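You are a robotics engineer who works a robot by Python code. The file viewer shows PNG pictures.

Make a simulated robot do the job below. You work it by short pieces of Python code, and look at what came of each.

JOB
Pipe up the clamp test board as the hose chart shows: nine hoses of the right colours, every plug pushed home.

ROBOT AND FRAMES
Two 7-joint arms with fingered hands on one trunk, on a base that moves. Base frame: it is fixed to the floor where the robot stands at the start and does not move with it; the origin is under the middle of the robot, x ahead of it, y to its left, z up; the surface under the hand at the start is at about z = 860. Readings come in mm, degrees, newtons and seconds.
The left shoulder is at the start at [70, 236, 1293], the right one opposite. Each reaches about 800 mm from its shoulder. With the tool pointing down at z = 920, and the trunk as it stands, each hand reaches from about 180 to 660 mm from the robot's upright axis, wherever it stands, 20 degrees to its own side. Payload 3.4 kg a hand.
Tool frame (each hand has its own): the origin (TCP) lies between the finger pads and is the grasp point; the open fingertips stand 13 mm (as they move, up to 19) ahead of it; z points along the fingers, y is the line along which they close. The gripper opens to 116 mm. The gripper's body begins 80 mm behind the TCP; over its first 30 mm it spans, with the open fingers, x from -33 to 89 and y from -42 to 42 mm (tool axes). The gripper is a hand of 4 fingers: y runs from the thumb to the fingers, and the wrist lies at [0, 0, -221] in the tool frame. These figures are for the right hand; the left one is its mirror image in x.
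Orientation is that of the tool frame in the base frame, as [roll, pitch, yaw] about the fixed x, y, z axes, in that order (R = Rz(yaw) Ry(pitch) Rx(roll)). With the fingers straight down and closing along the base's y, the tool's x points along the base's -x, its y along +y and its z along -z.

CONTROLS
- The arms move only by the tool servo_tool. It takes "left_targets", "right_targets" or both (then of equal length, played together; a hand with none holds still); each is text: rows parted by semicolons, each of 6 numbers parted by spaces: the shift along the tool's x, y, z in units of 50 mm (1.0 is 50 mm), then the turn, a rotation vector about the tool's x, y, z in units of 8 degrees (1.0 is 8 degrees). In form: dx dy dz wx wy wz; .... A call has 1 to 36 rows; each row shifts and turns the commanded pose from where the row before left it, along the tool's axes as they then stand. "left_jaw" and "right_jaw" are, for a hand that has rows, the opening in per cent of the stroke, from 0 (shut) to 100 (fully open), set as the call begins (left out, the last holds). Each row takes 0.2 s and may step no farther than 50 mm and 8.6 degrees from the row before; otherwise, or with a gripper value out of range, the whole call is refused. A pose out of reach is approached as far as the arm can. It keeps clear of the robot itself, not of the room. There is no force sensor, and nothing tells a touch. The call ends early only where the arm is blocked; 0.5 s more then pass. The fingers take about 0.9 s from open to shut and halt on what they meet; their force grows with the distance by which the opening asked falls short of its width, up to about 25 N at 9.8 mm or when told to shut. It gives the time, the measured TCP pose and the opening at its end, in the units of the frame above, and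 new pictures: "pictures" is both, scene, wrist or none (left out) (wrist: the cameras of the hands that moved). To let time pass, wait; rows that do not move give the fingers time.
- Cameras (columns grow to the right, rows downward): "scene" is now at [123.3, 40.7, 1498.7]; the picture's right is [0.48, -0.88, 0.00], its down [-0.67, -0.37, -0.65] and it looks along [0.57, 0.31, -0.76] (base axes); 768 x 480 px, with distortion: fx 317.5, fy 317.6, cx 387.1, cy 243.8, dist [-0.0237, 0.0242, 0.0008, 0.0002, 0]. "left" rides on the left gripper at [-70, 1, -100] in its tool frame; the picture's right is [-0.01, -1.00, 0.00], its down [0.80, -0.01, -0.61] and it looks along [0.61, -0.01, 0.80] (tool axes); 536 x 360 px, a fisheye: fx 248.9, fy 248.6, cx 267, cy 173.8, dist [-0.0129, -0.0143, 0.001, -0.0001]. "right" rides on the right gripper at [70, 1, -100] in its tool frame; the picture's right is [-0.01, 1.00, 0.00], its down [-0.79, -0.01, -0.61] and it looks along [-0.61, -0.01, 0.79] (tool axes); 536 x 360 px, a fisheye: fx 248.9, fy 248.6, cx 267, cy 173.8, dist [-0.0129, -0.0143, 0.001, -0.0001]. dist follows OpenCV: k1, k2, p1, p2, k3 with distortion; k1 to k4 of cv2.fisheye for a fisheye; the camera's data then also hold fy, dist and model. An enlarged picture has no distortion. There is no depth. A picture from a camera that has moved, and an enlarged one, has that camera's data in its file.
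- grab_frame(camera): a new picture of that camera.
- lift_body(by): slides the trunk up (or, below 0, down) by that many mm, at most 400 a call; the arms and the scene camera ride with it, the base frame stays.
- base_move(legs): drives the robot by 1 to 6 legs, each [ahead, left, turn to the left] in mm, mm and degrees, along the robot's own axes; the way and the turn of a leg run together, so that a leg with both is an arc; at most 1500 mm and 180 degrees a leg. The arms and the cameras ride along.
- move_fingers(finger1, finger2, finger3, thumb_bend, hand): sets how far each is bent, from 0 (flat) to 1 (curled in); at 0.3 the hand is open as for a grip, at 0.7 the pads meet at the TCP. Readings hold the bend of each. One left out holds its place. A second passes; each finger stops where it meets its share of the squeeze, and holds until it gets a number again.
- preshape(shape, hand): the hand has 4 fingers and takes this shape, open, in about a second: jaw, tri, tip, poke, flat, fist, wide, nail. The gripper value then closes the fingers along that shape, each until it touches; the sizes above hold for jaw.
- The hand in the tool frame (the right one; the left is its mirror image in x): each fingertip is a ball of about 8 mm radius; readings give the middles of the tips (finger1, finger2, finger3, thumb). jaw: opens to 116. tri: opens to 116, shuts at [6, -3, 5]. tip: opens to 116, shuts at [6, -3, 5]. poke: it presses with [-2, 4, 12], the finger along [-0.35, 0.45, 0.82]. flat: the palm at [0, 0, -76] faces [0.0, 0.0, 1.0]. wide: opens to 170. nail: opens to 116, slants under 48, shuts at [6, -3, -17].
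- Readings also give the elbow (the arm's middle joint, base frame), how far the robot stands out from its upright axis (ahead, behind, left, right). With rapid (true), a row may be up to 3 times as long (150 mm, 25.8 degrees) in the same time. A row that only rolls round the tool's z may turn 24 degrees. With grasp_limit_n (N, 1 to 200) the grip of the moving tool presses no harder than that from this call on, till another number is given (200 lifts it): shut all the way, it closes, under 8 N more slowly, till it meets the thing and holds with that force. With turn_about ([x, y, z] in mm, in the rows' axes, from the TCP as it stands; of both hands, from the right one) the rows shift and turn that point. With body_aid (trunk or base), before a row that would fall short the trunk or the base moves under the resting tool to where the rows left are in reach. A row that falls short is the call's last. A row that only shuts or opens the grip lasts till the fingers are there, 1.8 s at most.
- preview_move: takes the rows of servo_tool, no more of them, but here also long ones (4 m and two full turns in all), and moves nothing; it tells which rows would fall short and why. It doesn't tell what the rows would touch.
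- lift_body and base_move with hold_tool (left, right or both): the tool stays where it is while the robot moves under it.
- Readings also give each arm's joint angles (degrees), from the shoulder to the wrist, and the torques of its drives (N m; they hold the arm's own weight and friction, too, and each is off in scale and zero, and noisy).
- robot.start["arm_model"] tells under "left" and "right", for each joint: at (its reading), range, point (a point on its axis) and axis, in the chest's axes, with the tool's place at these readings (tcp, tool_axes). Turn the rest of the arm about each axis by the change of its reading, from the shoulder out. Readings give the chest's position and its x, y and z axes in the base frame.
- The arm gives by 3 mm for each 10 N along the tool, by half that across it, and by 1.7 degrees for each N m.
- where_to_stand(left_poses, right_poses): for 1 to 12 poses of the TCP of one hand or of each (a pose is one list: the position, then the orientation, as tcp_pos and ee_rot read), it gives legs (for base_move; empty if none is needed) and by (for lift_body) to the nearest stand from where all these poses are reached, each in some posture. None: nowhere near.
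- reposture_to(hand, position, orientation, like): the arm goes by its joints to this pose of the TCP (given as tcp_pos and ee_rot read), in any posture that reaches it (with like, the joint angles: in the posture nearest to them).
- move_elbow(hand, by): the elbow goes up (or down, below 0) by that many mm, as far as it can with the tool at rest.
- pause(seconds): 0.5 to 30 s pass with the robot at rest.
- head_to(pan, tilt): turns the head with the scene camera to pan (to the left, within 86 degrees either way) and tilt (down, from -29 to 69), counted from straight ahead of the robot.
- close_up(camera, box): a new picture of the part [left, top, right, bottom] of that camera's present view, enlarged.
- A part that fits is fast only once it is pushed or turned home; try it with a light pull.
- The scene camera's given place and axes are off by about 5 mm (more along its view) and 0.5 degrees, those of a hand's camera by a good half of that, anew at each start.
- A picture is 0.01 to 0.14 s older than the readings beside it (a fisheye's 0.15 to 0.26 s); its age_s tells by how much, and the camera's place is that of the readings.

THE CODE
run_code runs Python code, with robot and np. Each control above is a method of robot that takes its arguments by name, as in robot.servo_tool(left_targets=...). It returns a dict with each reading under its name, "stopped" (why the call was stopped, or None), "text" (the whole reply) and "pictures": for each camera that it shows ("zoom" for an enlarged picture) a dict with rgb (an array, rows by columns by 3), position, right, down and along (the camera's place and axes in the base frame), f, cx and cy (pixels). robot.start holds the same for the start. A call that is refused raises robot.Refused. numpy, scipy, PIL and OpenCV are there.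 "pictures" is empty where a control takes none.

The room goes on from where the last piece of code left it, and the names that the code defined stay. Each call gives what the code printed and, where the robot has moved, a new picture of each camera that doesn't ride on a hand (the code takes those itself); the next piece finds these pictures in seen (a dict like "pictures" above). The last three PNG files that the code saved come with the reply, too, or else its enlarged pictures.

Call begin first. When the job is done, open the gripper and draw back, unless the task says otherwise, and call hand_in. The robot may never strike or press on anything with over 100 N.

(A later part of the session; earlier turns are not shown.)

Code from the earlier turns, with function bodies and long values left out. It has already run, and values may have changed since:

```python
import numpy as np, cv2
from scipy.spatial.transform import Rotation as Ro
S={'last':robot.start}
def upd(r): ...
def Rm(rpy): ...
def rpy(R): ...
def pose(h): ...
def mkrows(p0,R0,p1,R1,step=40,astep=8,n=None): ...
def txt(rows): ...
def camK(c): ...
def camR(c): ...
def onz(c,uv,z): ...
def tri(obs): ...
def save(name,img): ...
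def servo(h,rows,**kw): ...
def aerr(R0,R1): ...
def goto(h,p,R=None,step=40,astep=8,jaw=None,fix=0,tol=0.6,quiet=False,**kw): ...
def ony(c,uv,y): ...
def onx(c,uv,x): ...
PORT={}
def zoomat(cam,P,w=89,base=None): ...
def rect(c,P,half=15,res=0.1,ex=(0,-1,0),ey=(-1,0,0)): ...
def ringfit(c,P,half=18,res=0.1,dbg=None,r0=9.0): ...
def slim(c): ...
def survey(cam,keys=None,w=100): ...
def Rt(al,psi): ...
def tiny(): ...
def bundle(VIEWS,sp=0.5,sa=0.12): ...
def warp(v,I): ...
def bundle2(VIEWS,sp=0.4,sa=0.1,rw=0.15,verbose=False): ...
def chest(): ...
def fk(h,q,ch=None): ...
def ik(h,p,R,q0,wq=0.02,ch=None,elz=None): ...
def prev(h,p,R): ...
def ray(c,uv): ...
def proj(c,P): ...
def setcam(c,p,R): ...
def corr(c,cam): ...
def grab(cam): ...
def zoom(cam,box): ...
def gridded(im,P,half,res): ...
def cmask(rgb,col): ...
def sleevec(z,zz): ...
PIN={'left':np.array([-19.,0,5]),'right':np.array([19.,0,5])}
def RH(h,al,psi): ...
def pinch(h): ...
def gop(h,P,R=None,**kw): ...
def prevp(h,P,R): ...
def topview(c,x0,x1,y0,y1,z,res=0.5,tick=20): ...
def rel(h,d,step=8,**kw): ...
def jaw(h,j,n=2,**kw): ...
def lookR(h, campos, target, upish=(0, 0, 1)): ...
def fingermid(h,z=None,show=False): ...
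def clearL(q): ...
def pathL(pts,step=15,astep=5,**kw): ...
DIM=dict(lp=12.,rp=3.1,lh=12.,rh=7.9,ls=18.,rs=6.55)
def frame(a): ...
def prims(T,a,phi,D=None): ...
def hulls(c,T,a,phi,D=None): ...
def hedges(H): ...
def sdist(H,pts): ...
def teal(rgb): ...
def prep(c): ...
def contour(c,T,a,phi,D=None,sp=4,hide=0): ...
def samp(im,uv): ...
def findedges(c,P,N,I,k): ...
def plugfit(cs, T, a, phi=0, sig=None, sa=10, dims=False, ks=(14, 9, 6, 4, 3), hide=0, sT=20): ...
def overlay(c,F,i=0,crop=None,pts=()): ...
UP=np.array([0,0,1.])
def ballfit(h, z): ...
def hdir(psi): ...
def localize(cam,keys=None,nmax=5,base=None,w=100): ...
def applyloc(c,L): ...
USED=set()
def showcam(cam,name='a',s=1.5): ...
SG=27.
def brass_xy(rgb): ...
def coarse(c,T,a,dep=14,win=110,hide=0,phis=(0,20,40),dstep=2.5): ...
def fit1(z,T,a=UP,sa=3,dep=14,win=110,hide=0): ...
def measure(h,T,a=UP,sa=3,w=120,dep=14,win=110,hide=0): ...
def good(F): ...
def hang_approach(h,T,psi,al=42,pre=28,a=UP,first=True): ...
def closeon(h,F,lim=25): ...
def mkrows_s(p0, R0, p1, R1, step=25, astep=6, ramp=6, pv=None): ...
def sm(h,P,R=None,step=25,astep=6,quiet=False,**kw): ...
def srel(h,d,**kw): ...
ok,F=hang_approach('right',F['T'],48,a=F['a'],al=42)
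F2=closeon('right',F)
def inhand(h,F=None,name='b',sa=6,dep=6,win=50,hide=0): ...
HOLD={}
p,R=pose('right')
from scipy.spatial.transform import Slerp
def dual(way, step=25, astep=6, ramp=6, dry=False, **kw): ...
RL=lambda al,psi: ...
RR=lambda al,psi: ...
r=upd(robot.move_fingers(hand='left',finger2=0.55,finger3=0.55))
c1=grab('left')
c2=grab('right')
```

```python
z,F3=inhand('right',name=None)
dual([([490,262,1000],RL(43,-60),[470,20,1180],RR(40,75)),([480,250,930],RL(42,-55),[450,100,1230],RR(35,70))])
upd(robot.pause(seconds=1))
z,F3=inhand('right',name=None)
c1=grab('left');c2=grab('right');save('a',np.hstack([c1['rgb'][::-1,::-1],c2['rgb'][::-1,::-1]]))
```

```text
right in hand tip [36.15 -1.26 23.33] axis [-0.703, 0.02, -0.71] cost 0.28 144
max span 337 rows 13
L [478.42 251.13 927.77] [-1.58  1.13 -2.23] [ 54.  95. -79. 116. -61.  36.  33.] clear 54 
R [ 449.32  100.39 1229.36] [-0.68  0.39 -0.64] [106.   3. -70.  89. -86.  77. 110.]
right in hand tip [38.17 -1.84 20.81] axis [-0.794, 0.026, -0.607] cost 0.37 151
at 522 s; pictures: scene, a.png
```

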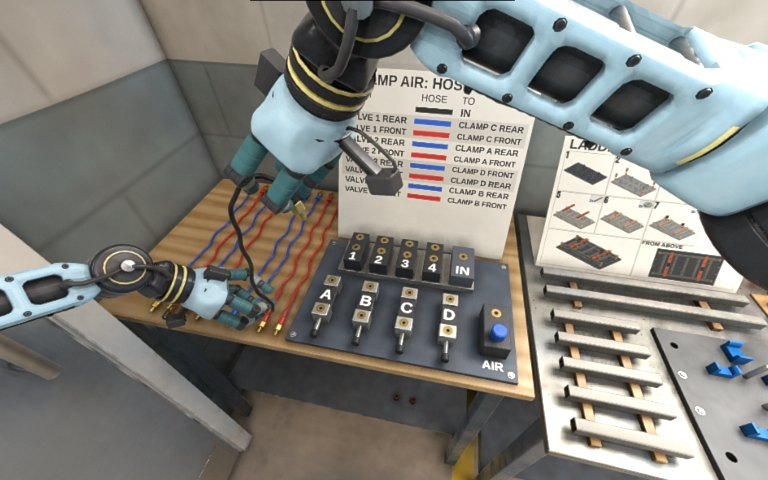

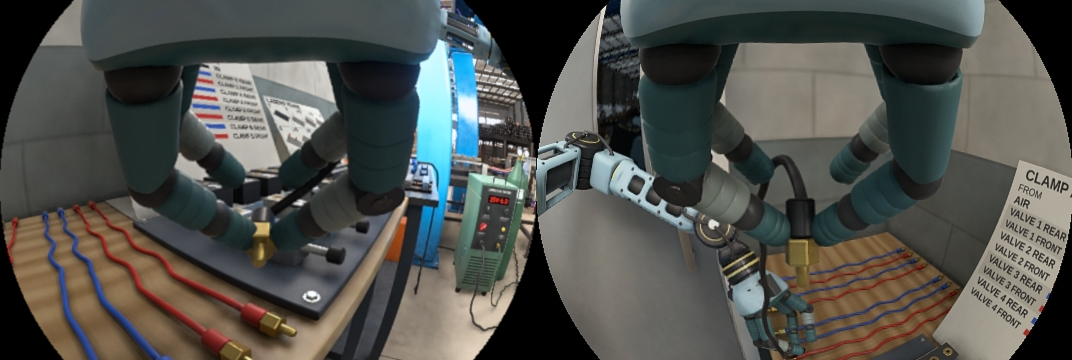

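```python
dual([([455,226,922],RL(42,-55),[443,156,1222],RR(25,70))])
r=jaw('left',40,5)
srel('left',np.array([0,0,10])-60*hdir(-55),step=12)
c1=grab('left');c2=grab('right');save('a',np.hstack([c1['rgb'][::-1,::-1],c2['rgb'][::-1,::-1]]))
z,F3=inhand('right',name=None)
```

```text
max span 339 rows 11
L [455.08 225.03 923.07] [ 0.08 -0.97  1.07] [ 51.  98. -80. 124. -66.  30.  38.] clear 54 
R [ 445.2   155.64 1223.26] [ 2.2  -0.36  1.26] [111. -16. -73.  64. -82.  84. 104.]
left pinch [420.89 275.64 933.47] err [0.3  1.35 0.3 ] q [ 58. 108. -88. 123. -51.  34.  19.] clear 60
right in hand tip [38.58 -0.02 20.19] axis [-0.84, 0.022, -0.543] cost 0.44 149
at 533 s; pictures: scene, a.png
```

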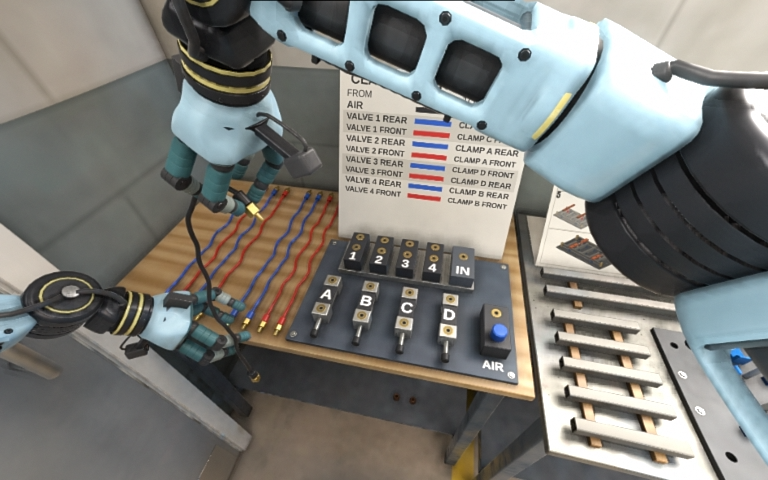

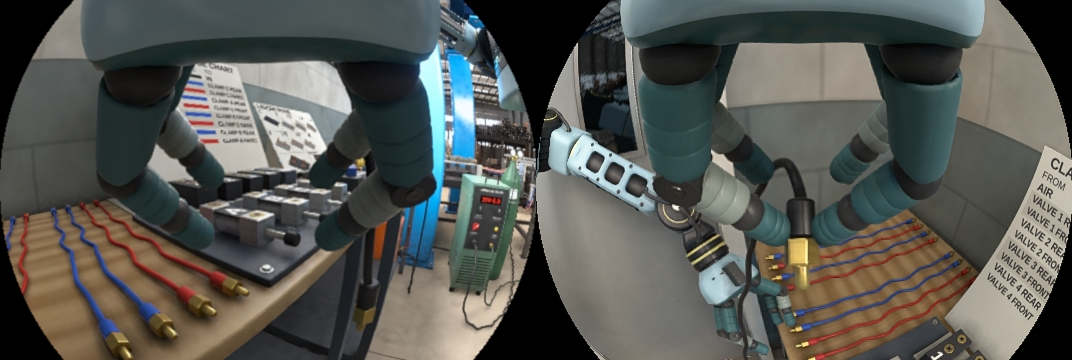

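```python
P,e=tri([(corr(seen['scene'],'scene'),(256,378)),(c1,(535-366,359-308))]);print(P,e)
c1=grab('left');cs=grab('scene');save('a',cv2.resize(c1['rgb'][::-1,::-1],None,fx=1.5,fy=1.5));save('b',cs['rgb'])
```

```text
[374.16 221.66 872.76] [0.6122014333772187, 0.6122014333769965]
at 533 s; pictures: a.png, b.png
```

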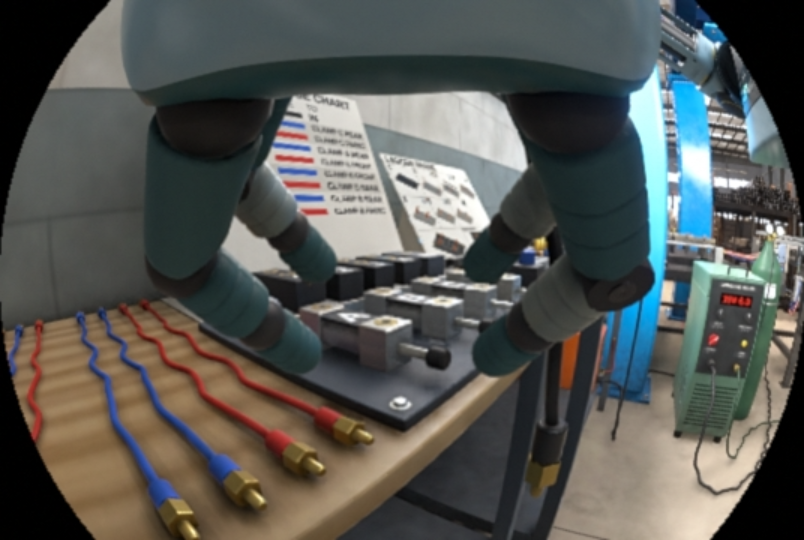

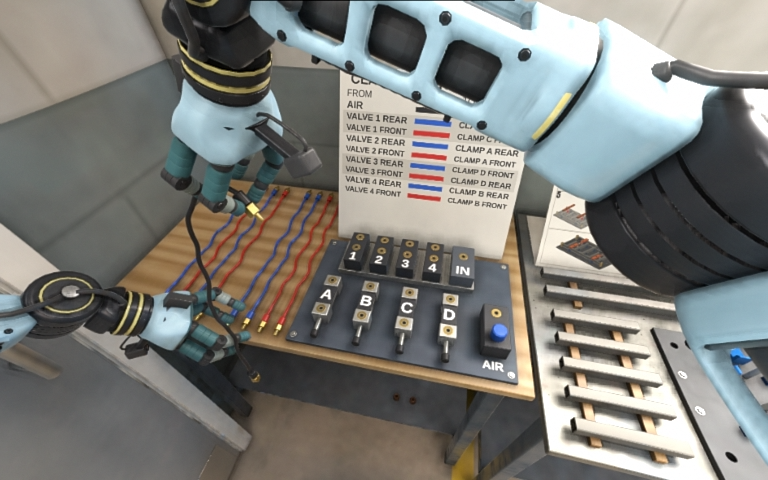

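```python
rel('right',[0,0,35],step=12)
ims=[]
for i in range(6):
    r=upd(robot.servo_tool(right_targets=';'.join(['0 0 0 0 0 0']*(1+i%2)),pictures='scene'));ims.append(r['pictures']['scene']['rgb'][200:440,150:350]);print(r['clock'],end=' ')
save('a',np.hstack(ims))
```

```text
534.7 535.7 536.6 537.1 537.5 538.1
at 538 s; pictures: scene, a.png
```

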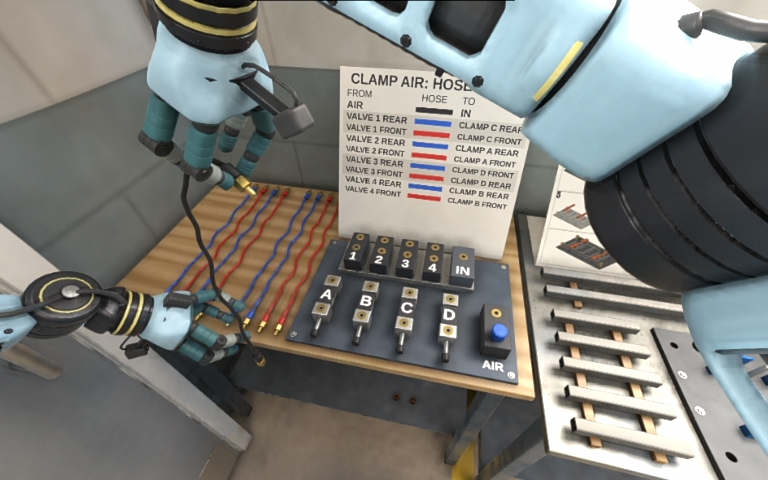

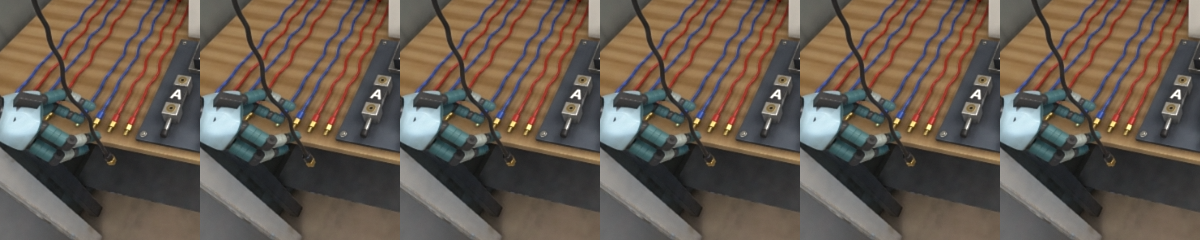

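```python
srel('left',[-10,25,25],step=12)
srel('right',[85,-15,25],step=12)
upd(robot.pause(seconds=1))
c1=grab('left');cs=grab('scene');save('a',cv2.resize(c1['rgb'][::-1,::-1],None,fx=1.5,fy=1.5))
```

```text
left pinch [410.79 298.64 957.87] err [ 0.   -1.99 -0.7 ] q [ 60. 113. -86. 123. -47.  41.  15.] clear 33
PREVIEW right hand would fall short: row 6, 7, 8, 9, 10, 11, 12 (row 6: the arm would meet the robot's body; short by 6.0 mm and 0.0 degrees; the last pose is in reach with the trunk moved by 150.0 mm; with body_aid the robot looks for a place from which the rows are in reach)
right fingertips at the last pose, as now bent (base frame): [[514.0, 144.0, 1282.0], [516.0, 180.0, 1297.0], [559.0, 165.0, 1297.
Traceback (most recent call last):
  File "code63", line 3, in <module>
    srel('right',[85,-15,25],step=12)
    ~~~~^^^^^^^^^^^^^^^^^^^^^^^^^^^^^
  File "code54", line 21, in srel
    def srel(h,d,**kw): return sm(h,pinch(h)+np.array(d,float),**kw)
                               ~~^^^^^^^^^^^^^^^^^^^^^^^^^^^^^^^^^^^
  File "code54", line 16, in sm
    if not t.startswith('every row'): print('PREVIEW',t[:400]);raise RuntimeError('reach')
                                                               ^^^^^^^^^^^^^^^^^^^^^^^^^^^
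RuntimeError: reach
at 542 s; pictures: scene
```

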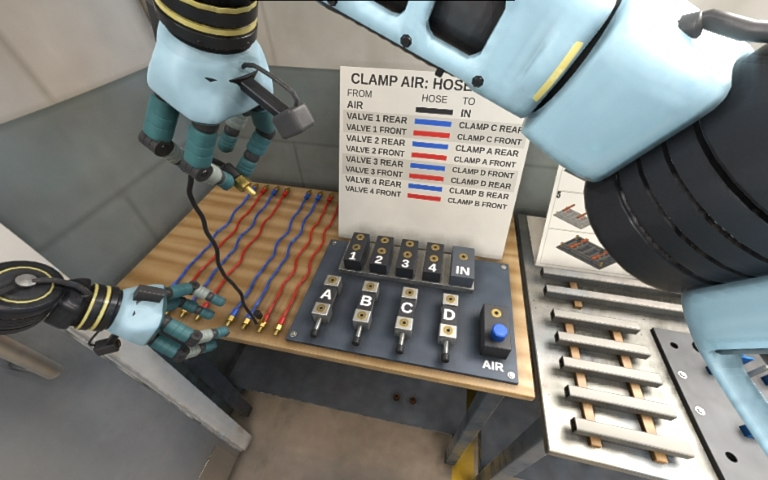

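```python
ims=[]
for i in range(6):
    r=upd(robot.servo_tool(left_targets=';'.join(['0 0 0 0 0 0']*(1+i%2)),pictures='both'));ims.append(np.vstack([r['pictures']['scene']['rgb'][230:390,150:370],r['pictures']['left']['rgb'][::-1,::-1][100:340,158:378]]));print(r['clock'],end=' ')
save('a',np.hstack(ims))
```

```text
545.1 546.3 547.3 548.5 549.5 550.7
at 551 s; pictures: scene, a.png
```

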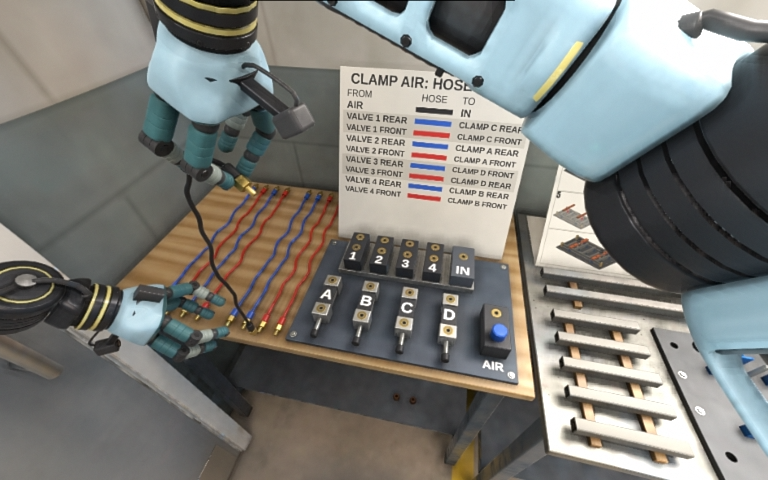

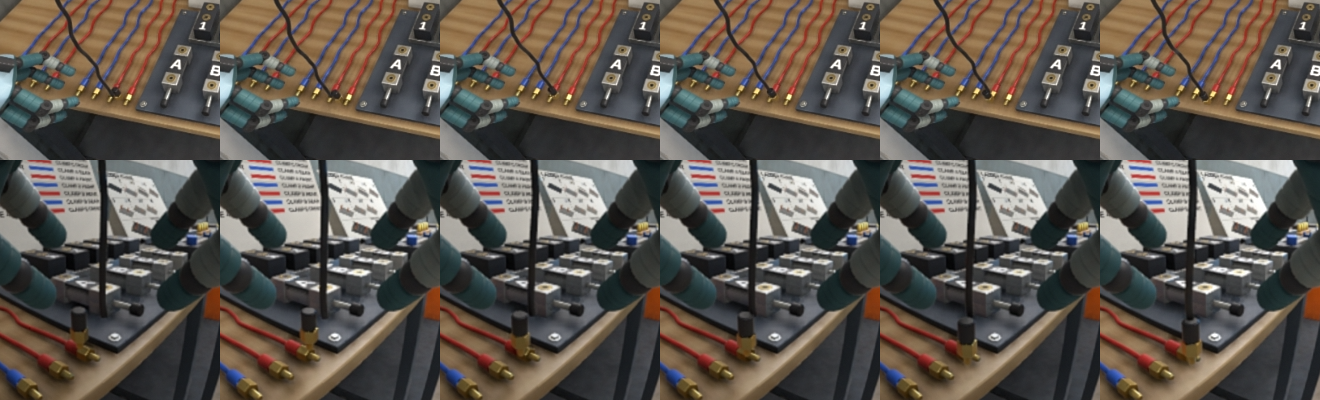

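```python
c1=corr(r['pictures']['left'],'left');cs=corr(r['pictures']['scene'],'scene')
P,e=tri([(cs,(255,323)),(c1,(535-248,359-272))]);print(P,e,pinch('right'))
Ts=[];ims=[]
for i in range(3):
    z=zoomat('left',P,w=130);F=fit1(z,P-UP*30,UP,sa=5,dep=30,win=130);print(F['T'],'%.2f'%F['cost'],F['ne'],F['mx']);Ts.append(F['T']);ims.append(overlay(z,F,crop=(300,400)))
    upd(robot.pause(seconds=0.5))
save('a',np.hstack(ims))
```

```text
[458.61 255.4  903.4 ] [3.4655701334423568, 3.4655701334424194] [ 443.29  156.34 1257.95]
[454.04 260.12 872.85] 0.32 107 3.7851474285125732
[453.71 259.26 872.58] 0.34 104 3.7995975017547607
[454.16 258.1  871.89] 0.35 105 3.8224475383758545
at 553 s; pictures: scene, a.png
```

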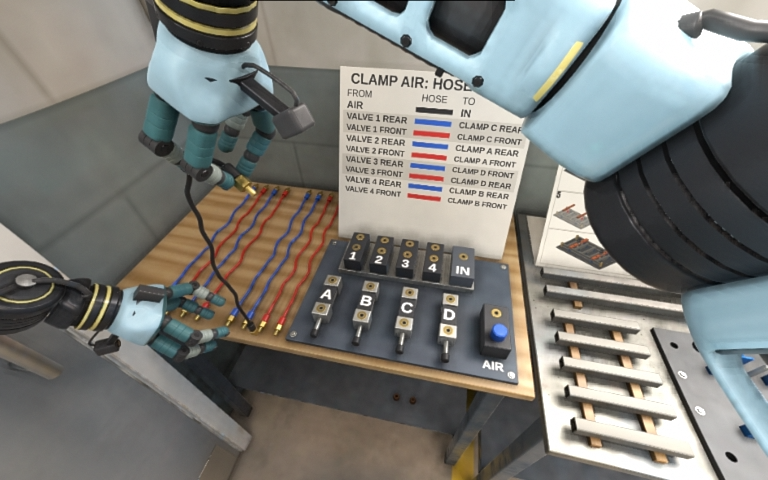

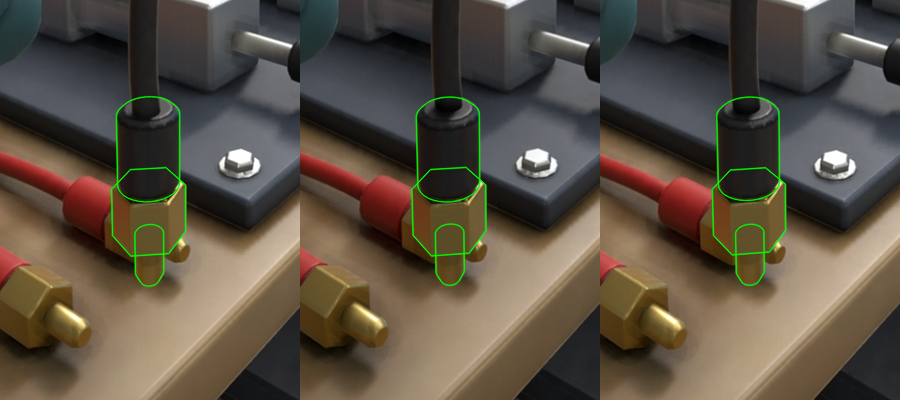

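```python
srel('right',[4,-38,0],step=6)
srel('left',[10,-38,-15],step=10)
rel('right',[0,0,-23.5],step=4);upd(robot.pause(seconds=2));print(pinch('right'))
ims=[]
for i in range(2):
    z,F=measure('left',np.array([462,215,851.]),w=120,sa=12,dep=22,win=130);print(F['T'],F['a'],'%.2f'%F['cost'],F['ne'],F['phi']);upd(robot.pause(seconds=0.7));ims.append(overlay(z,F))
save('a',np.hstack(ims))
```

```text
right pinch [ 446.29  119.24 1257.15] err [-1.   0.9 -0.8] q [114. -10. -70.  68. -79.  88. 104.] 
left pinch [420.79 260.86 942.89] err [0.01 0.14 0.12] q [ 56. 109. -84. 126. -54.  34.  23.] clear 60
[ 446.59  118.32 1233.38]
[456.05 219.66 848.98] [0.02 0.02 1.  ] 0.20 109 41.11927861140414
[455.95 219.79 849.07] [0.02 0.02 1.  ] 0.20 109 41.22477187698031
at 564 s; pictures: scene, a.png
```

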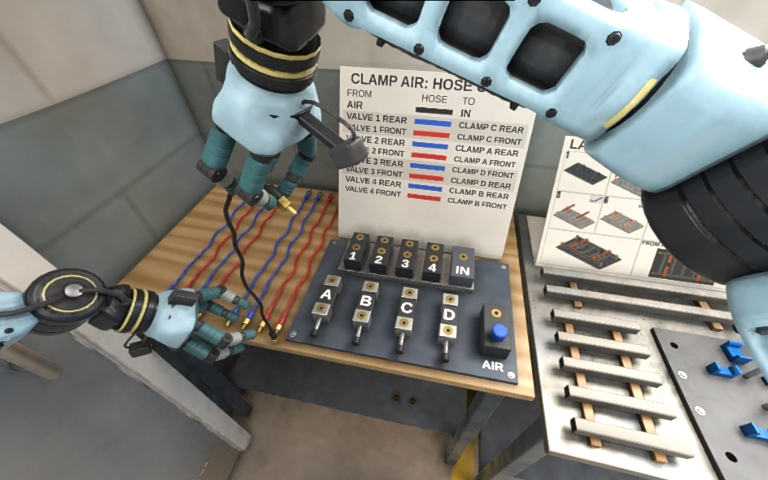

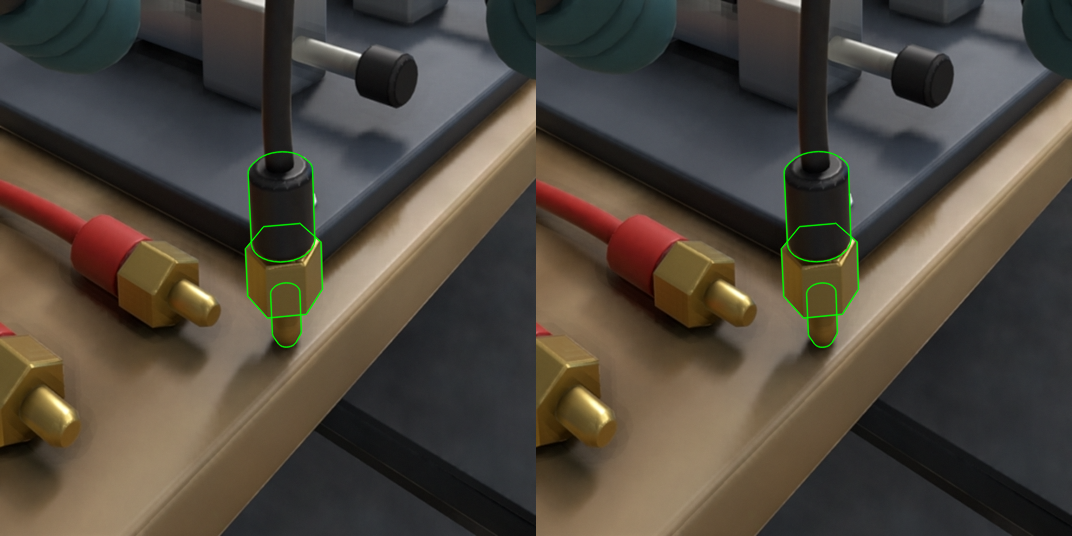

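```python
ok,F=hang_approach('left',F['T']+[0,0,1.5],-45,a=F['a'],al=40)
if ok:
    F2=closeon('left',F);z,F3=inhand('left',F2)
```

```text
pre [455.32 221.7  850.55] [0.02 0.02 1.  ] cost 0.18 178
ahead,left,up [ 0.45 -0.86  1.23] cost 0.25 202 [0.02 0.01 1.  ]
5.3 [[-18.7, 14.1, 4.8], [19.5, 8.5, 5.1], [18.8, -5.7, 5.6], [-18.6, -14.5, 4.6]]
in hand [3.93 3.95 2.83] axis [-0.04  0.04  1.  ] cost 0.39 136 [0.11 0.11 0.07 0.19 0.18]
left in hand tip [-31.11   0.84  25.53] axis [0.615, 0.001, -0.789] cost 0.19 147
at 572 s; pictures: scene, a.png, b.png
```

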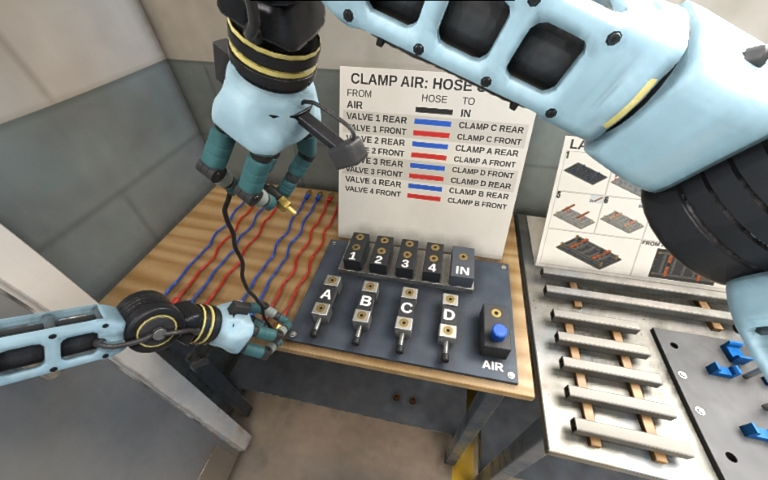

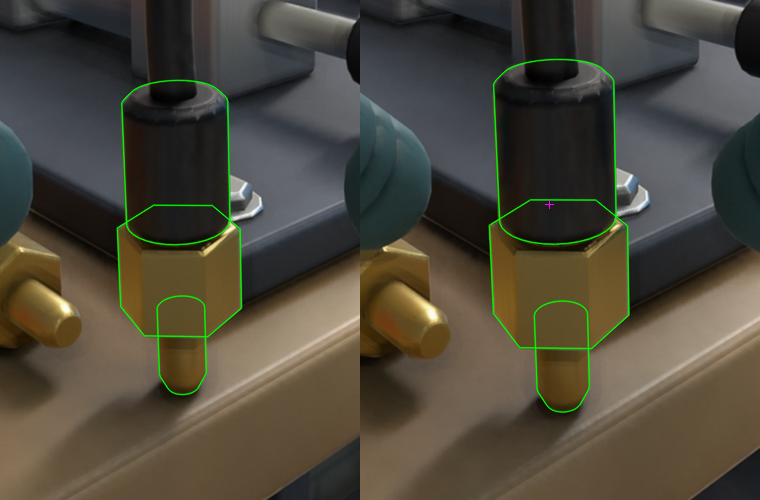

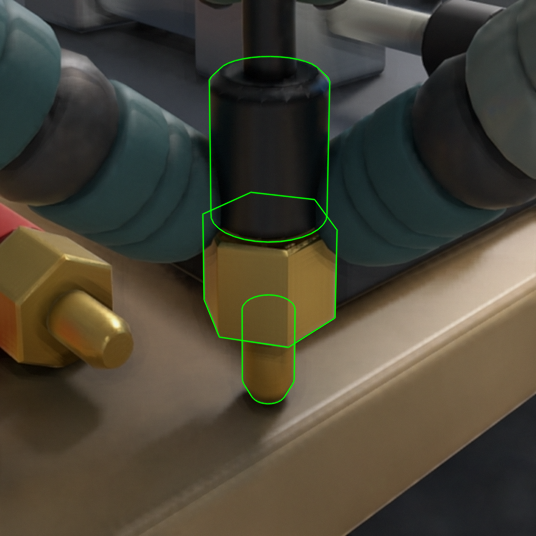

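```python
r=upd(robot.pause(seconds=0.5));print(r['left_width'],r['left_fingertips'],r['left_bend'])
r=jaw('left',0,3,grasp_limit_n=200);print(r['left_width'],r['left_fingertips'],r['left_bend'])
r=upd(robot.pause(seconds=0.5));print(r['left_width'],r['left_fingertips'],r['left_bend'],r['right_fingertips'])
z,F3=inhand('left')
```

```text
6.4 [[-19.3, 13.0, 3.3], [18.3, 6.7, 4.1], [18.3, -3.9, 4.0], [-19.0, -10.9, 3.2]] [0.67, 0.71, 0.72, 0.67]
6.4 [[-19.3, 13.0, 3.3], [18.3, 6.7, 4.1], [18.3, -3.9, 4.0], [-19.0, -10.9, 3.2]] [0.67, 0.71, 0.72, 0.67]
6.4 [[-19.3, 13.0, 3.3], [18.3, 6.7, 4.1], [18.3, -3.9, 4.0], [-19.0, -10.9, 3.2]] [0.67, 0.71, 0.72, 0.67] [[19.1, 11.6, 4.1], [-18.5, 23.5, 5.4], [-19.3, -23.4, 5.0], [19.1, -10.6, 3.6]]
left in hand tip [-31.01   0.93  25.88] axis [0.617, -0.0, -0.787] cost 0.24 147
at 574 s; pictures: scene, b.png
```

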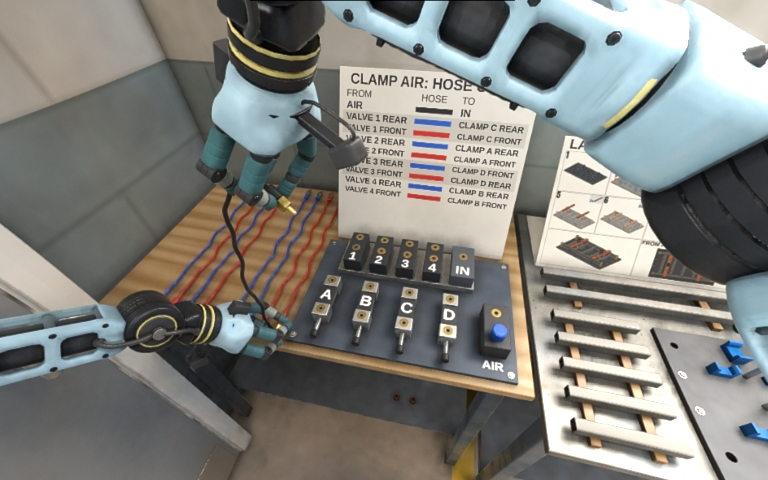

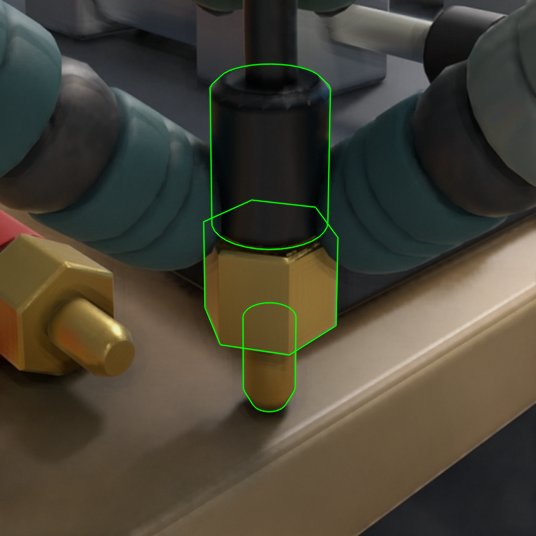

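```python
r=upd(robot.move_fingers(hand='left',finger2=0.55,finger3=0.55))
dual([([458,222,930],None,[450,100,1233],None),([470,235,1020],RL(40,-55),[470,-30,1200],RR(35,70)),([520,190,1110],RL(35,-60),[510,-130,1080],RR(40,60)),([560,50,1150],RL(30,-65),[545,-215,985],RR(35,50))])
upd(robot.pause(seconds=0.5))
z,F3=inhand('right',name=None,sa=10);z2,F4=inhand('left',name=None)
c1=grab('left');c2=grab('right');save('a',np.hstack([c1['rgb'][::-1,::-1],c2['rgb'][::-1,::-1]]));save('b',np.hstack([overlay(z2,F4),overlay(z,F3)]))
```

```text
max span 373 rows 26
L [ 558.33   48.25 1149.64] [-1.67 -1.75 -0.36] [ 84.  47. -61. 103. -84.  85.  82.] clear 85 
R [ 546.08 -215.4   986.9 ] [ 1.08 -0.4   1.9 ] [  70.   62.  -78.  118. -104.   55.   96.]
right in hand tip [42.91 -0.3  18.1 ] axis [-0.902, 0.012, -0.432] cost 0.60 185
left in hand tip [-32.81  -1.11  28.43] axis [0.7, -0.001, -0.714] cost 0.43 124
at 582 s; pictures: scene, a.png, b.png
```

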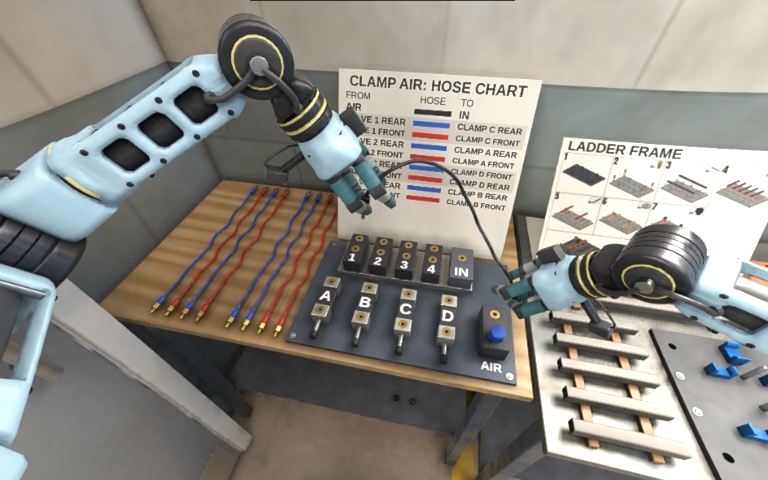

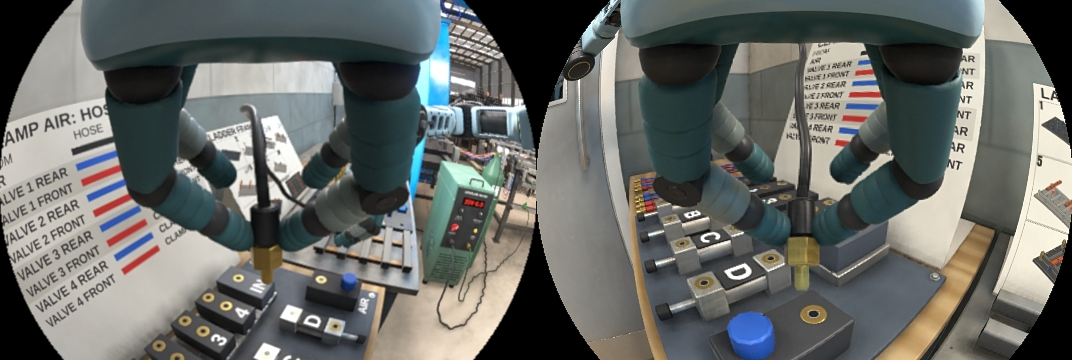

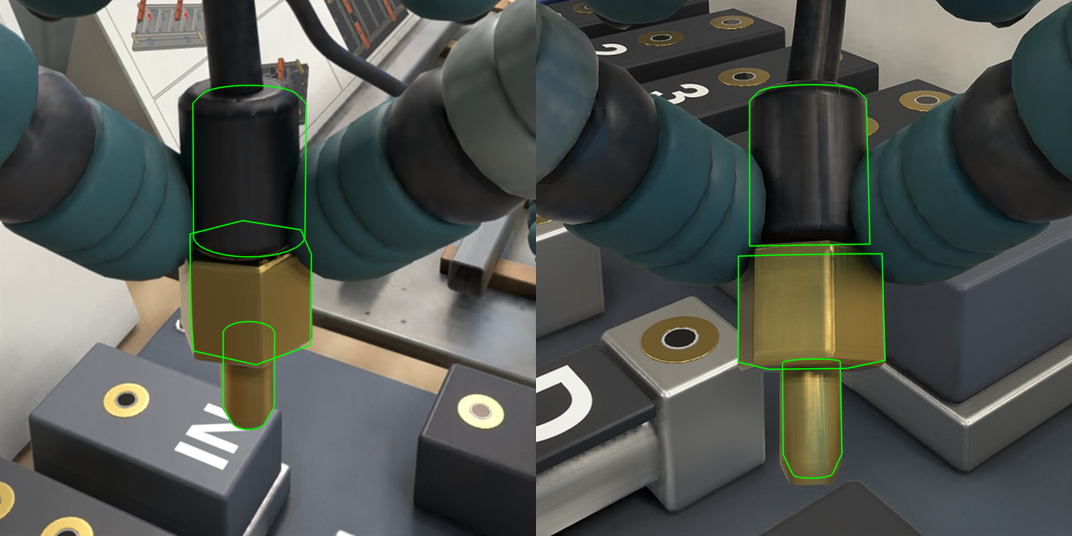

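```python
obsA=[]
def lookport(cam,k,keys=None,nmax=4):
    b0=grab(cam);L=localize(cam,keys=keys or [q for q in PORT if q not in USED and q!=k],base=b0,nmax=nmax)
    z=applyloc(zoomat(cam,PORT[k],w=100,base=b0),L);f=ringfit(z,PORT[k]);print(cam,L['keys'],L['dp'],L['res'],f and (f['P'],f['n']))
    return z,f
z,f=lookport('right','AIR');obsA.append((z,f))
z,f=lookport('left','AIR');obsA.append((z,f))
dual([([580,80,1090],RL(42,-12),[550,-195,985],RR(30,10))])
upd(robot.pause(seconds=0.5))
z,f=lookport('right','AIR');obsA.append((z,f))
z,f=lookport('scene','AIR');obsA.append((z,f))
print(tri([(z,f['uv']) for z,f in obsA if f]))
c2=grab('right');save('a',cv2.resize(c2['rgb'][::-1,::-1],None,fx=1.5,fy=1.5))
```

```text
right ['DF', 'DR', 'CF'] [1.08 0.68 0.81] 0.01132965501840033 (array([ 567.36, -198.86,  901.72]), 90)
left ['V3F', 'V2R', 'V3R', 'V4F'] [-0.62 -1.01 -0.18] 0.033690279891203545 None
max span 310 rows 15
L [ 580.65   79.54 1092.4 ] [ 0.65 -0.46  2.4 ] [  78.   53.  -70.  123. -125.   79.  146.] clear 61 
R [ 549.72 -196.27  983.76] [-0.28 -1.27 -1.24] [  73.   48.  -80.  120. -128.   78.  153.]
right ['DF', 'DR', 'CF', 'CR'] [ 0.58 -0.54  0.55] 0.06440610428408888 (array([ 567.54, -199.38,  901.72]), 90)
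scene ['CF', 'DF', 'BF', 'AF'] [ 0.18  0.05 -0.2 ] 0.035096321506557615 (array([ 567.58, -199.42,  901.72]), 90)
(array([ 567.05, -199.31,  902.35]), [0.09176786366659928, 0.127746642970466, 0.11367871387365863])
at 586 s; pictures: scene, a.png
```

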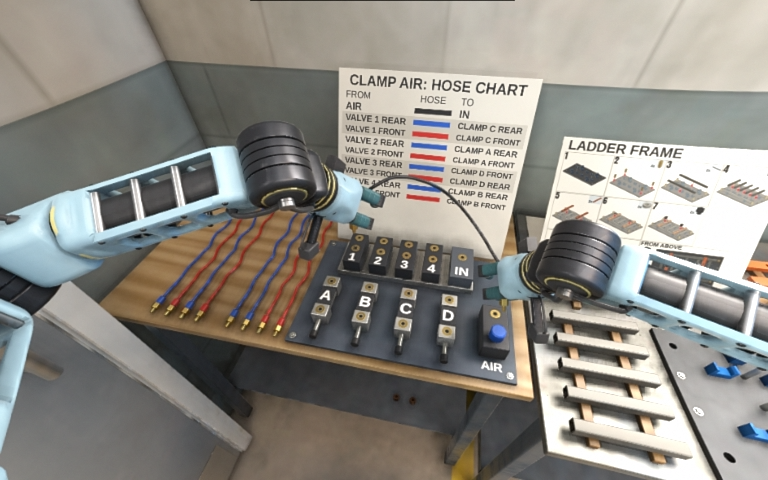

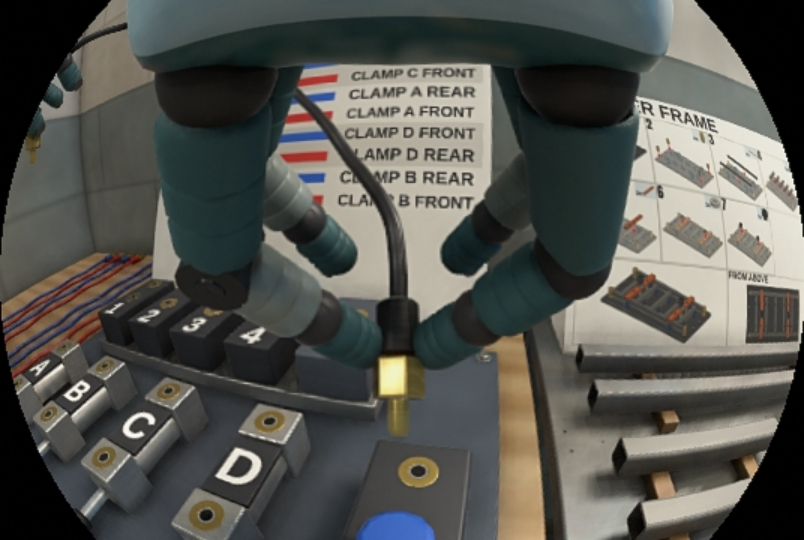

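```python
PORT['AIR']=np.array([567.3,-199.3,902.0])
p,R=pose('right');a_=R@np.array([-0.902,0.012,-0.432]);T_=p+R@np.array([42.9,-0.3,18.1])
z=zoomat('right',T_+a_*20,w=110);F=fit1(z,T_,a_,sa=10,dep=8,win=40)
Fd=plugfit([z],F['T'],F['a'],phi=F['phi'],sa=10,dims=True,ks=(12,9,6,4,3));print(Fd['D'],Fd['cost'],R.T@Fd['a'],R.T@(Fd['T']-p))
save('a',cv2.resize(np.hstack([z['rgb'][::-1,::-1][40:510,120:420],overlay(z,Fd)[40:510,120:420]]),None,fx=1.8,fy=1.8,interpolation=cv2.INTER_CUBIC))
zs=zoomat('scene',[545,-200,902],w=128);im,_,_,_=topview(zs,480,620,-250,-150,902,0.25,10);save('b',im)
```

```text
{'lp': np.float64(11.444118912006612), 'rp': np.float64(3.3446002692633097), 'lh': np.float64(12.142134888408988), 'rh': np.float64(8.69294231982483), 'ls': np.float64(18.38959760328577), 'rs': np.float64(6.843714011304962)} 0.2754403806610439 [-0.93  0.01 -0.37] [41.65  0.36 17.29]
at 586 s; pictures: a.png, b.png
```

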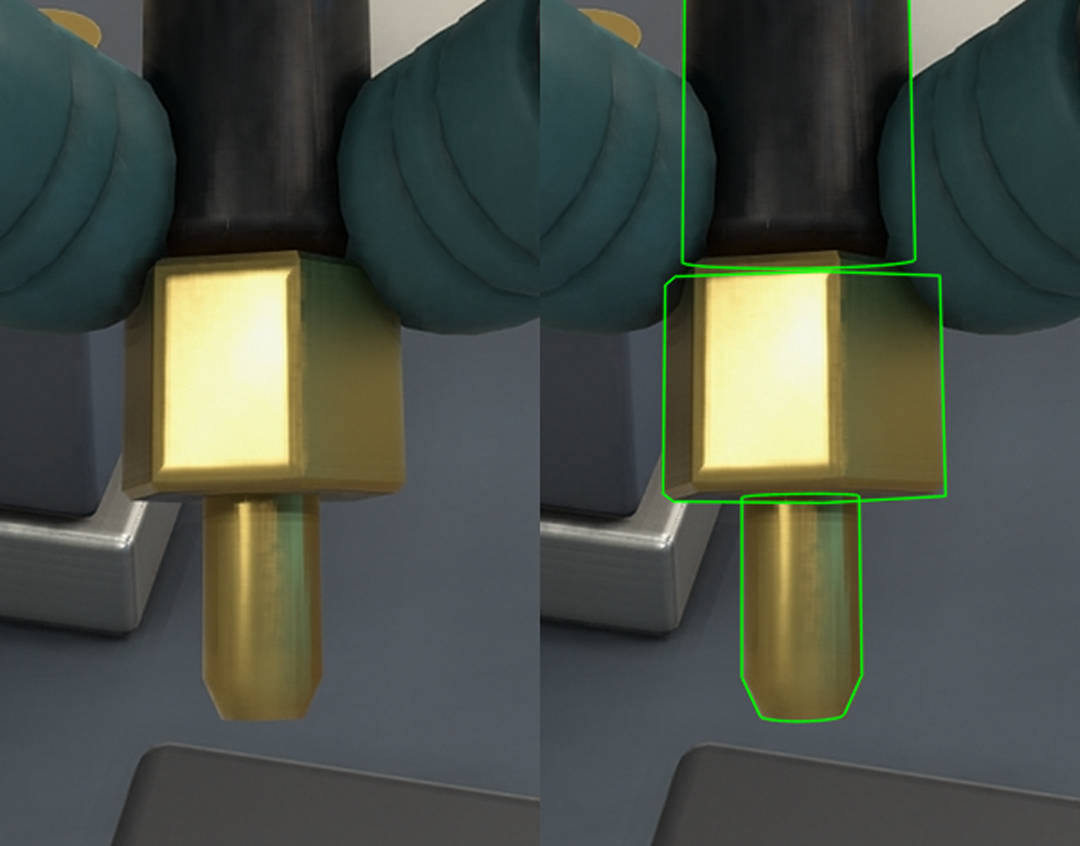

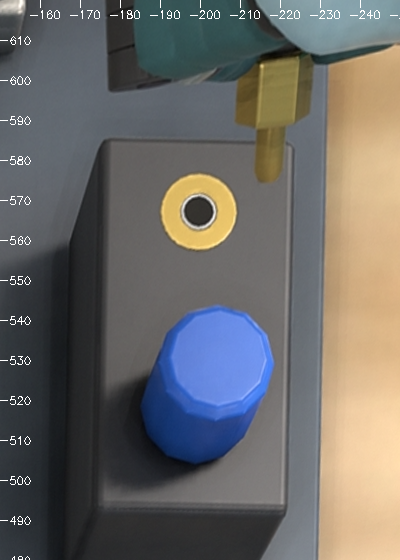

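```python
DIM.update(lp=11.5,rp=3.2,lh=11.9,rh=8.1,ls=18.2,rs=6.76)
HOLD['right']=(R.T@(Fd['T']-p),R.T@Fd['a'])
def aplug(h): a=HOLD[h][1];return np.degrees(np.arctan2(abs(a[0]),-a[2]))
def tipw(h): p,R=pose(h);return p+R@HOLD[h][0]
sm('right',[610,-199,965],RR(42,5));print(tipw('right'))
d=np.array([597,-199,895.5])-tipw('right');srel('right',d,step=6);print(tipw('right'))
upd(robot.pause(seconds=0.5));z,F=inhand('right',name=None,sa=10);ims=[overlay(z,F,crop=(400,500))];print(aplug('right'))
for dx in [-12,-5]:
    r=rel('right',[dx,0,0.7],step=3);upd(robot.pause(seconds=0.5))
    z,F=inhand('right',name=None,sa=15,win=70);ims.append(overlay(z,F,crop=(400,500)));print(pinch('right'),aplug('right'),F['T'],F['a'])
save('a',np.hstack(ims))
```

```text
right pinch [ 608.02 -199.39  965.17] err [-1.98 -0.39  0.17] q [  68.   45.  -82.  113. -146.   71.  159.] 
[ 598.37 -197.94  939.18]
right pinch [ 609.04 -199.89  920.85] err [ 2.4   0.56 -0.64] q [  65.   44.  -86.  110. -151.   67.  162.] 
[ 599.44 -198.43  894.85]
right in hand tip [42.69  0.37 17.44] axis [-0.908, 0.01, -0.418] cost 0.41 221
65.27950251534153
right in hand tip [39.74 -1.88 17.85] axis [-0.9, 0.029, -0.436] cost 0.40 189
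[ 597.42 -199.31  920.9 ] 64.14616487536071 [ 589.95 -199.93  895.73] [0.37 0.07 0.93]
right in hand tip [42.56 -2.34 18.39] axis [-0.905, 0.026, -0.425] cost 0.64 168
[ 593.92 -198.61  923.2 ] 64.14616487536071 [ 584.77 -199.9   895.74] [0.38 0.07 0.92]
at 595 s; pictures: scene, a.png
```

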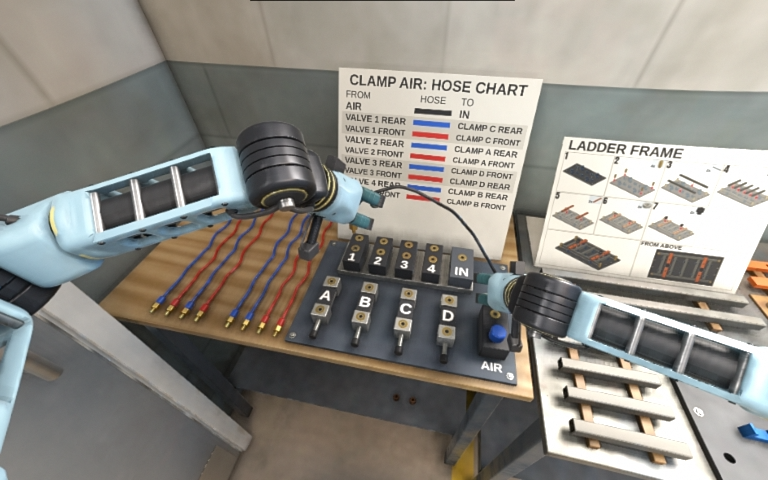

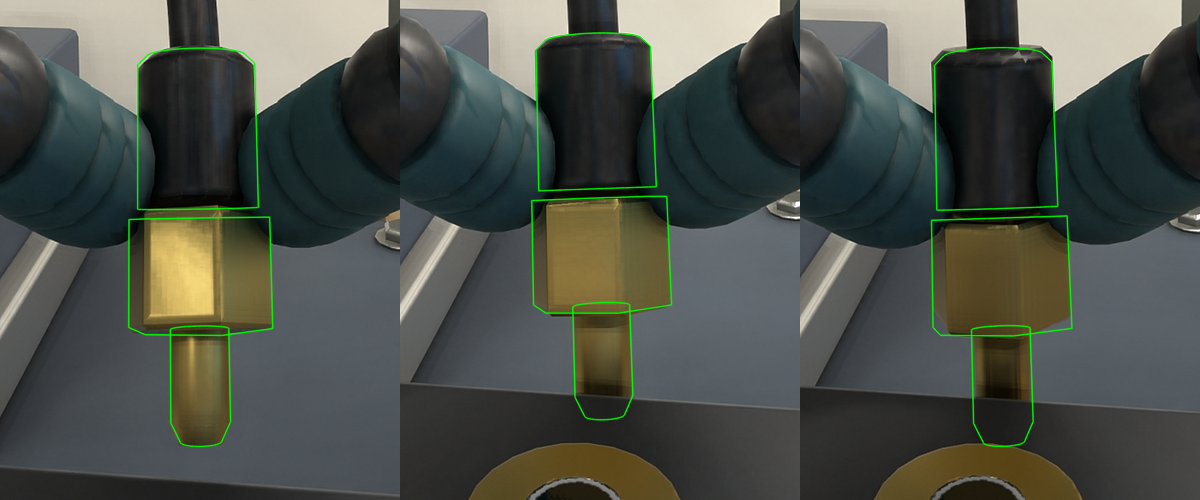

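```python
def fit1(z,T,a=UP,sa=3,dep=14,win=110,hide=0,tilts=(0,)):
    T=np.array(T,float);M=T+a*SG;v=M-z['position'];lat=np.cross(v,a);lat/=np.linalg.norm(lat);best=None
    for t in tilts:
        a1=Ro.from_rotvec(lat*np.radians(t)).apply(a)
        T1,ph,mx=coarse(z,M-a1*SG,a1,dep,win,hide)
        F=plugfit([z],T1,a1,phi=ph,sa=sa,ks=(8,6,4,3),hide=hide);F['mx']=mx;F['sc']=F['ne']*(1-F['cost'])
        if best is None or F['sc']>best['sc']: best=F
    return best
def measure(h,T,a=UP,sa=3,w=120,dep=14,win=110,hide=0,tilts=(0,)):
    z=zoomat(h,T+a*21,w=w);return z,fit1(z,T,a,sa,dep,win,hide,tilts)
def inhand(h,F=None,name='b',sa=6,dep=6,win=50,hide=0,tilts=(-7,0,7)):
    p,R=pose(h)
    if F is not None: T,a=F['T'],F['a']
    else: T,a=p+R@HOLD[h][0],R@HOLD[h][1]
    z,F2=measure(h,T,a,sa=sa,dep=dep,win=win,hide=hide,tilts=tilts)
    if F2['cost']<0.5: HOLD[h]=(R.T@(F2['T']-p),R.T@F2['a'])
    a=R.T@F2['a']
    print(h,'in hand tip',R.T@(F2['T']-p),'angle %.1f side %.1f'%(np.degrees(np.arctan2(abs(a[0]),-a[2])),np.degrees(a[1])),'cost %.2f'%F2['cost'],F2['ne'])
    if name: save(name,overlay(z,F2))
    return z,F2
r=rel('right',[-6.5,0,0],step=3);print(pinch('right'),r['right_joint torques'])
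r=rel('right',[6,0,3],step=3);r=rel('right',[0,0,25],step=8);upd(robot.pause(seconds=0.5))
z,F=inhand('right',sa=10,tilts=(-28,-21,-14,-7,14,21));print(F['a'])
```

```text
[ 586.42 -199.71  922.7 ] [7.08, 0.1, 4.81, 4.74, 0.38, -0.25, -0.12]
right in hand tip [36.92 -1.32 24.93] angle 46.0 side 0.7 cost 0.14 149
[0.07 0.02 1.  ]
at 599 s; pictures: scene, b.png
```

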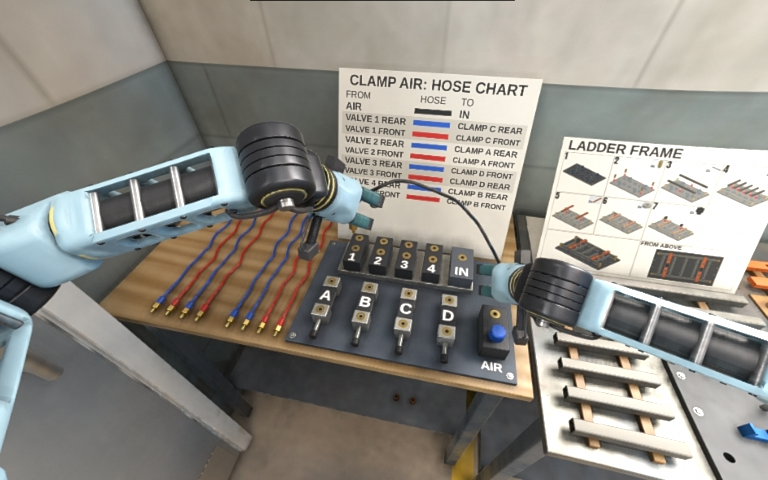

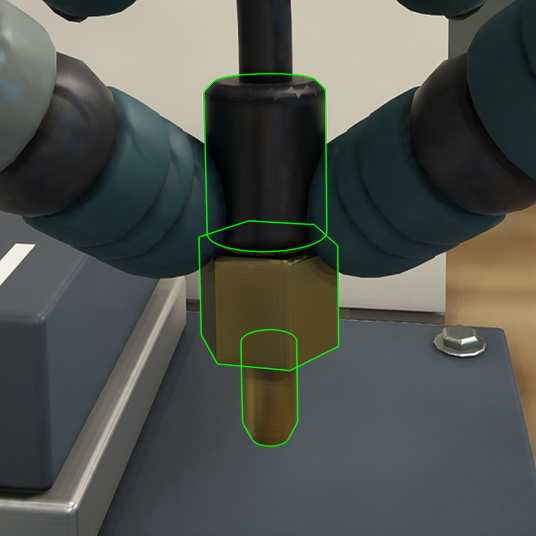

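```python
def upright(h,psi=None):
    p,R=pose(h);a=R@HOLD[h][1]
    v=np.cross(a,UP);Rn=Ro.from_rotvec(v/max(np.linalg.norm(v),1e-9)*np.arccos(np.clip(a[2],-1,1))).as_matrix()@R
    if psi is not None:
        y=Rn[:,1]*(1 if h=='right' else -1);cur=np.degrees(np.arctan2(y[1],y[0]))-90
        Rn=Ro.from_euler('z',psi-cur,degrees=True).as_matrix()@Rn
    return Rn
def tipto(h,P,R=None,smooth=True,**kw):
    R=pose(h)[1] if R is None else R
    Q=np.array(P,float)-R@HOLD[h][0]+R@PIN[h]
    return sm(h,Q,R,**kw) if smooth else gop(h,Q,R,quiet=True,**kw)
def portlook(h,k,hide=0,tilts=(0,),nmax=4,keys=None):
    b0=grab(h);L=localize(h,base=b0,nmax=nmax,keys=keys);p,R=pose(h)
    T,a=p+R@HOLD[h][0],R@HOLD[h][1]
    z=zoomat(h,T+a*15,w=130,base=b0);F=fit1(z,T,a,sa=3,dep=3,win=30,hide=hide,tilts=tilts,)
    if F['cost']<0.4: HOLD[h]=(R.T@(F['T']-p),R.T@F['a'])
    tw=L['p0']+L['dp']+L['dR']@(F['T']-L['p0']);e=tw-PORT[k]
    Pk=L['p0']+L['dR'].T@(PORT[k]-L['p0']-L['dp'])
    im=overlay(z,F,pts=[Pk,np.r_[F['T'][:2],Pk[2]]])
    print('tip-port',e,'axis',F['a'],'inhand',R.T@(F['T']-p),'cost %.2f'%F['cost'],F['ne'],L['keys'],'res %.2f'%(L['res'] or 0),'tq',S['last'][h+'_joint torques'][:4])
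    return e,im,F
tipto('right',PORT['AIR']+[0,0,12],upright('right',5),step=8)
tipto('right',PORT['AIR']+[0,0,4],step=4)
upd(robot.pause(seconds=0.5));e,im,F=portlook('right','AIR');save('a',im)
```

```text
right pinch [ 565.15 -200.11  942.37] err [-0.95  0.41 -0.13] q [  62.   50.  -85.  123. -159.   71.  169.] 
right pinch [ 566.67 -200.8   935.06] err [ 0.65 -0.16  0.57] q [  62.   50.  -86.  122. -160.   70.  169.] 
tip-port [2.32 0.53 5.85] axis [-0.01 -0.01  1.  ] inhand [35.39 -0.1  25.66] cost 0.17 128 ['AIR', 'DF', 'DR'] res 0.01 tq [7.57, 1.53, 5.51, 2.86]
at 604 s; pictures: scene, a.png
```

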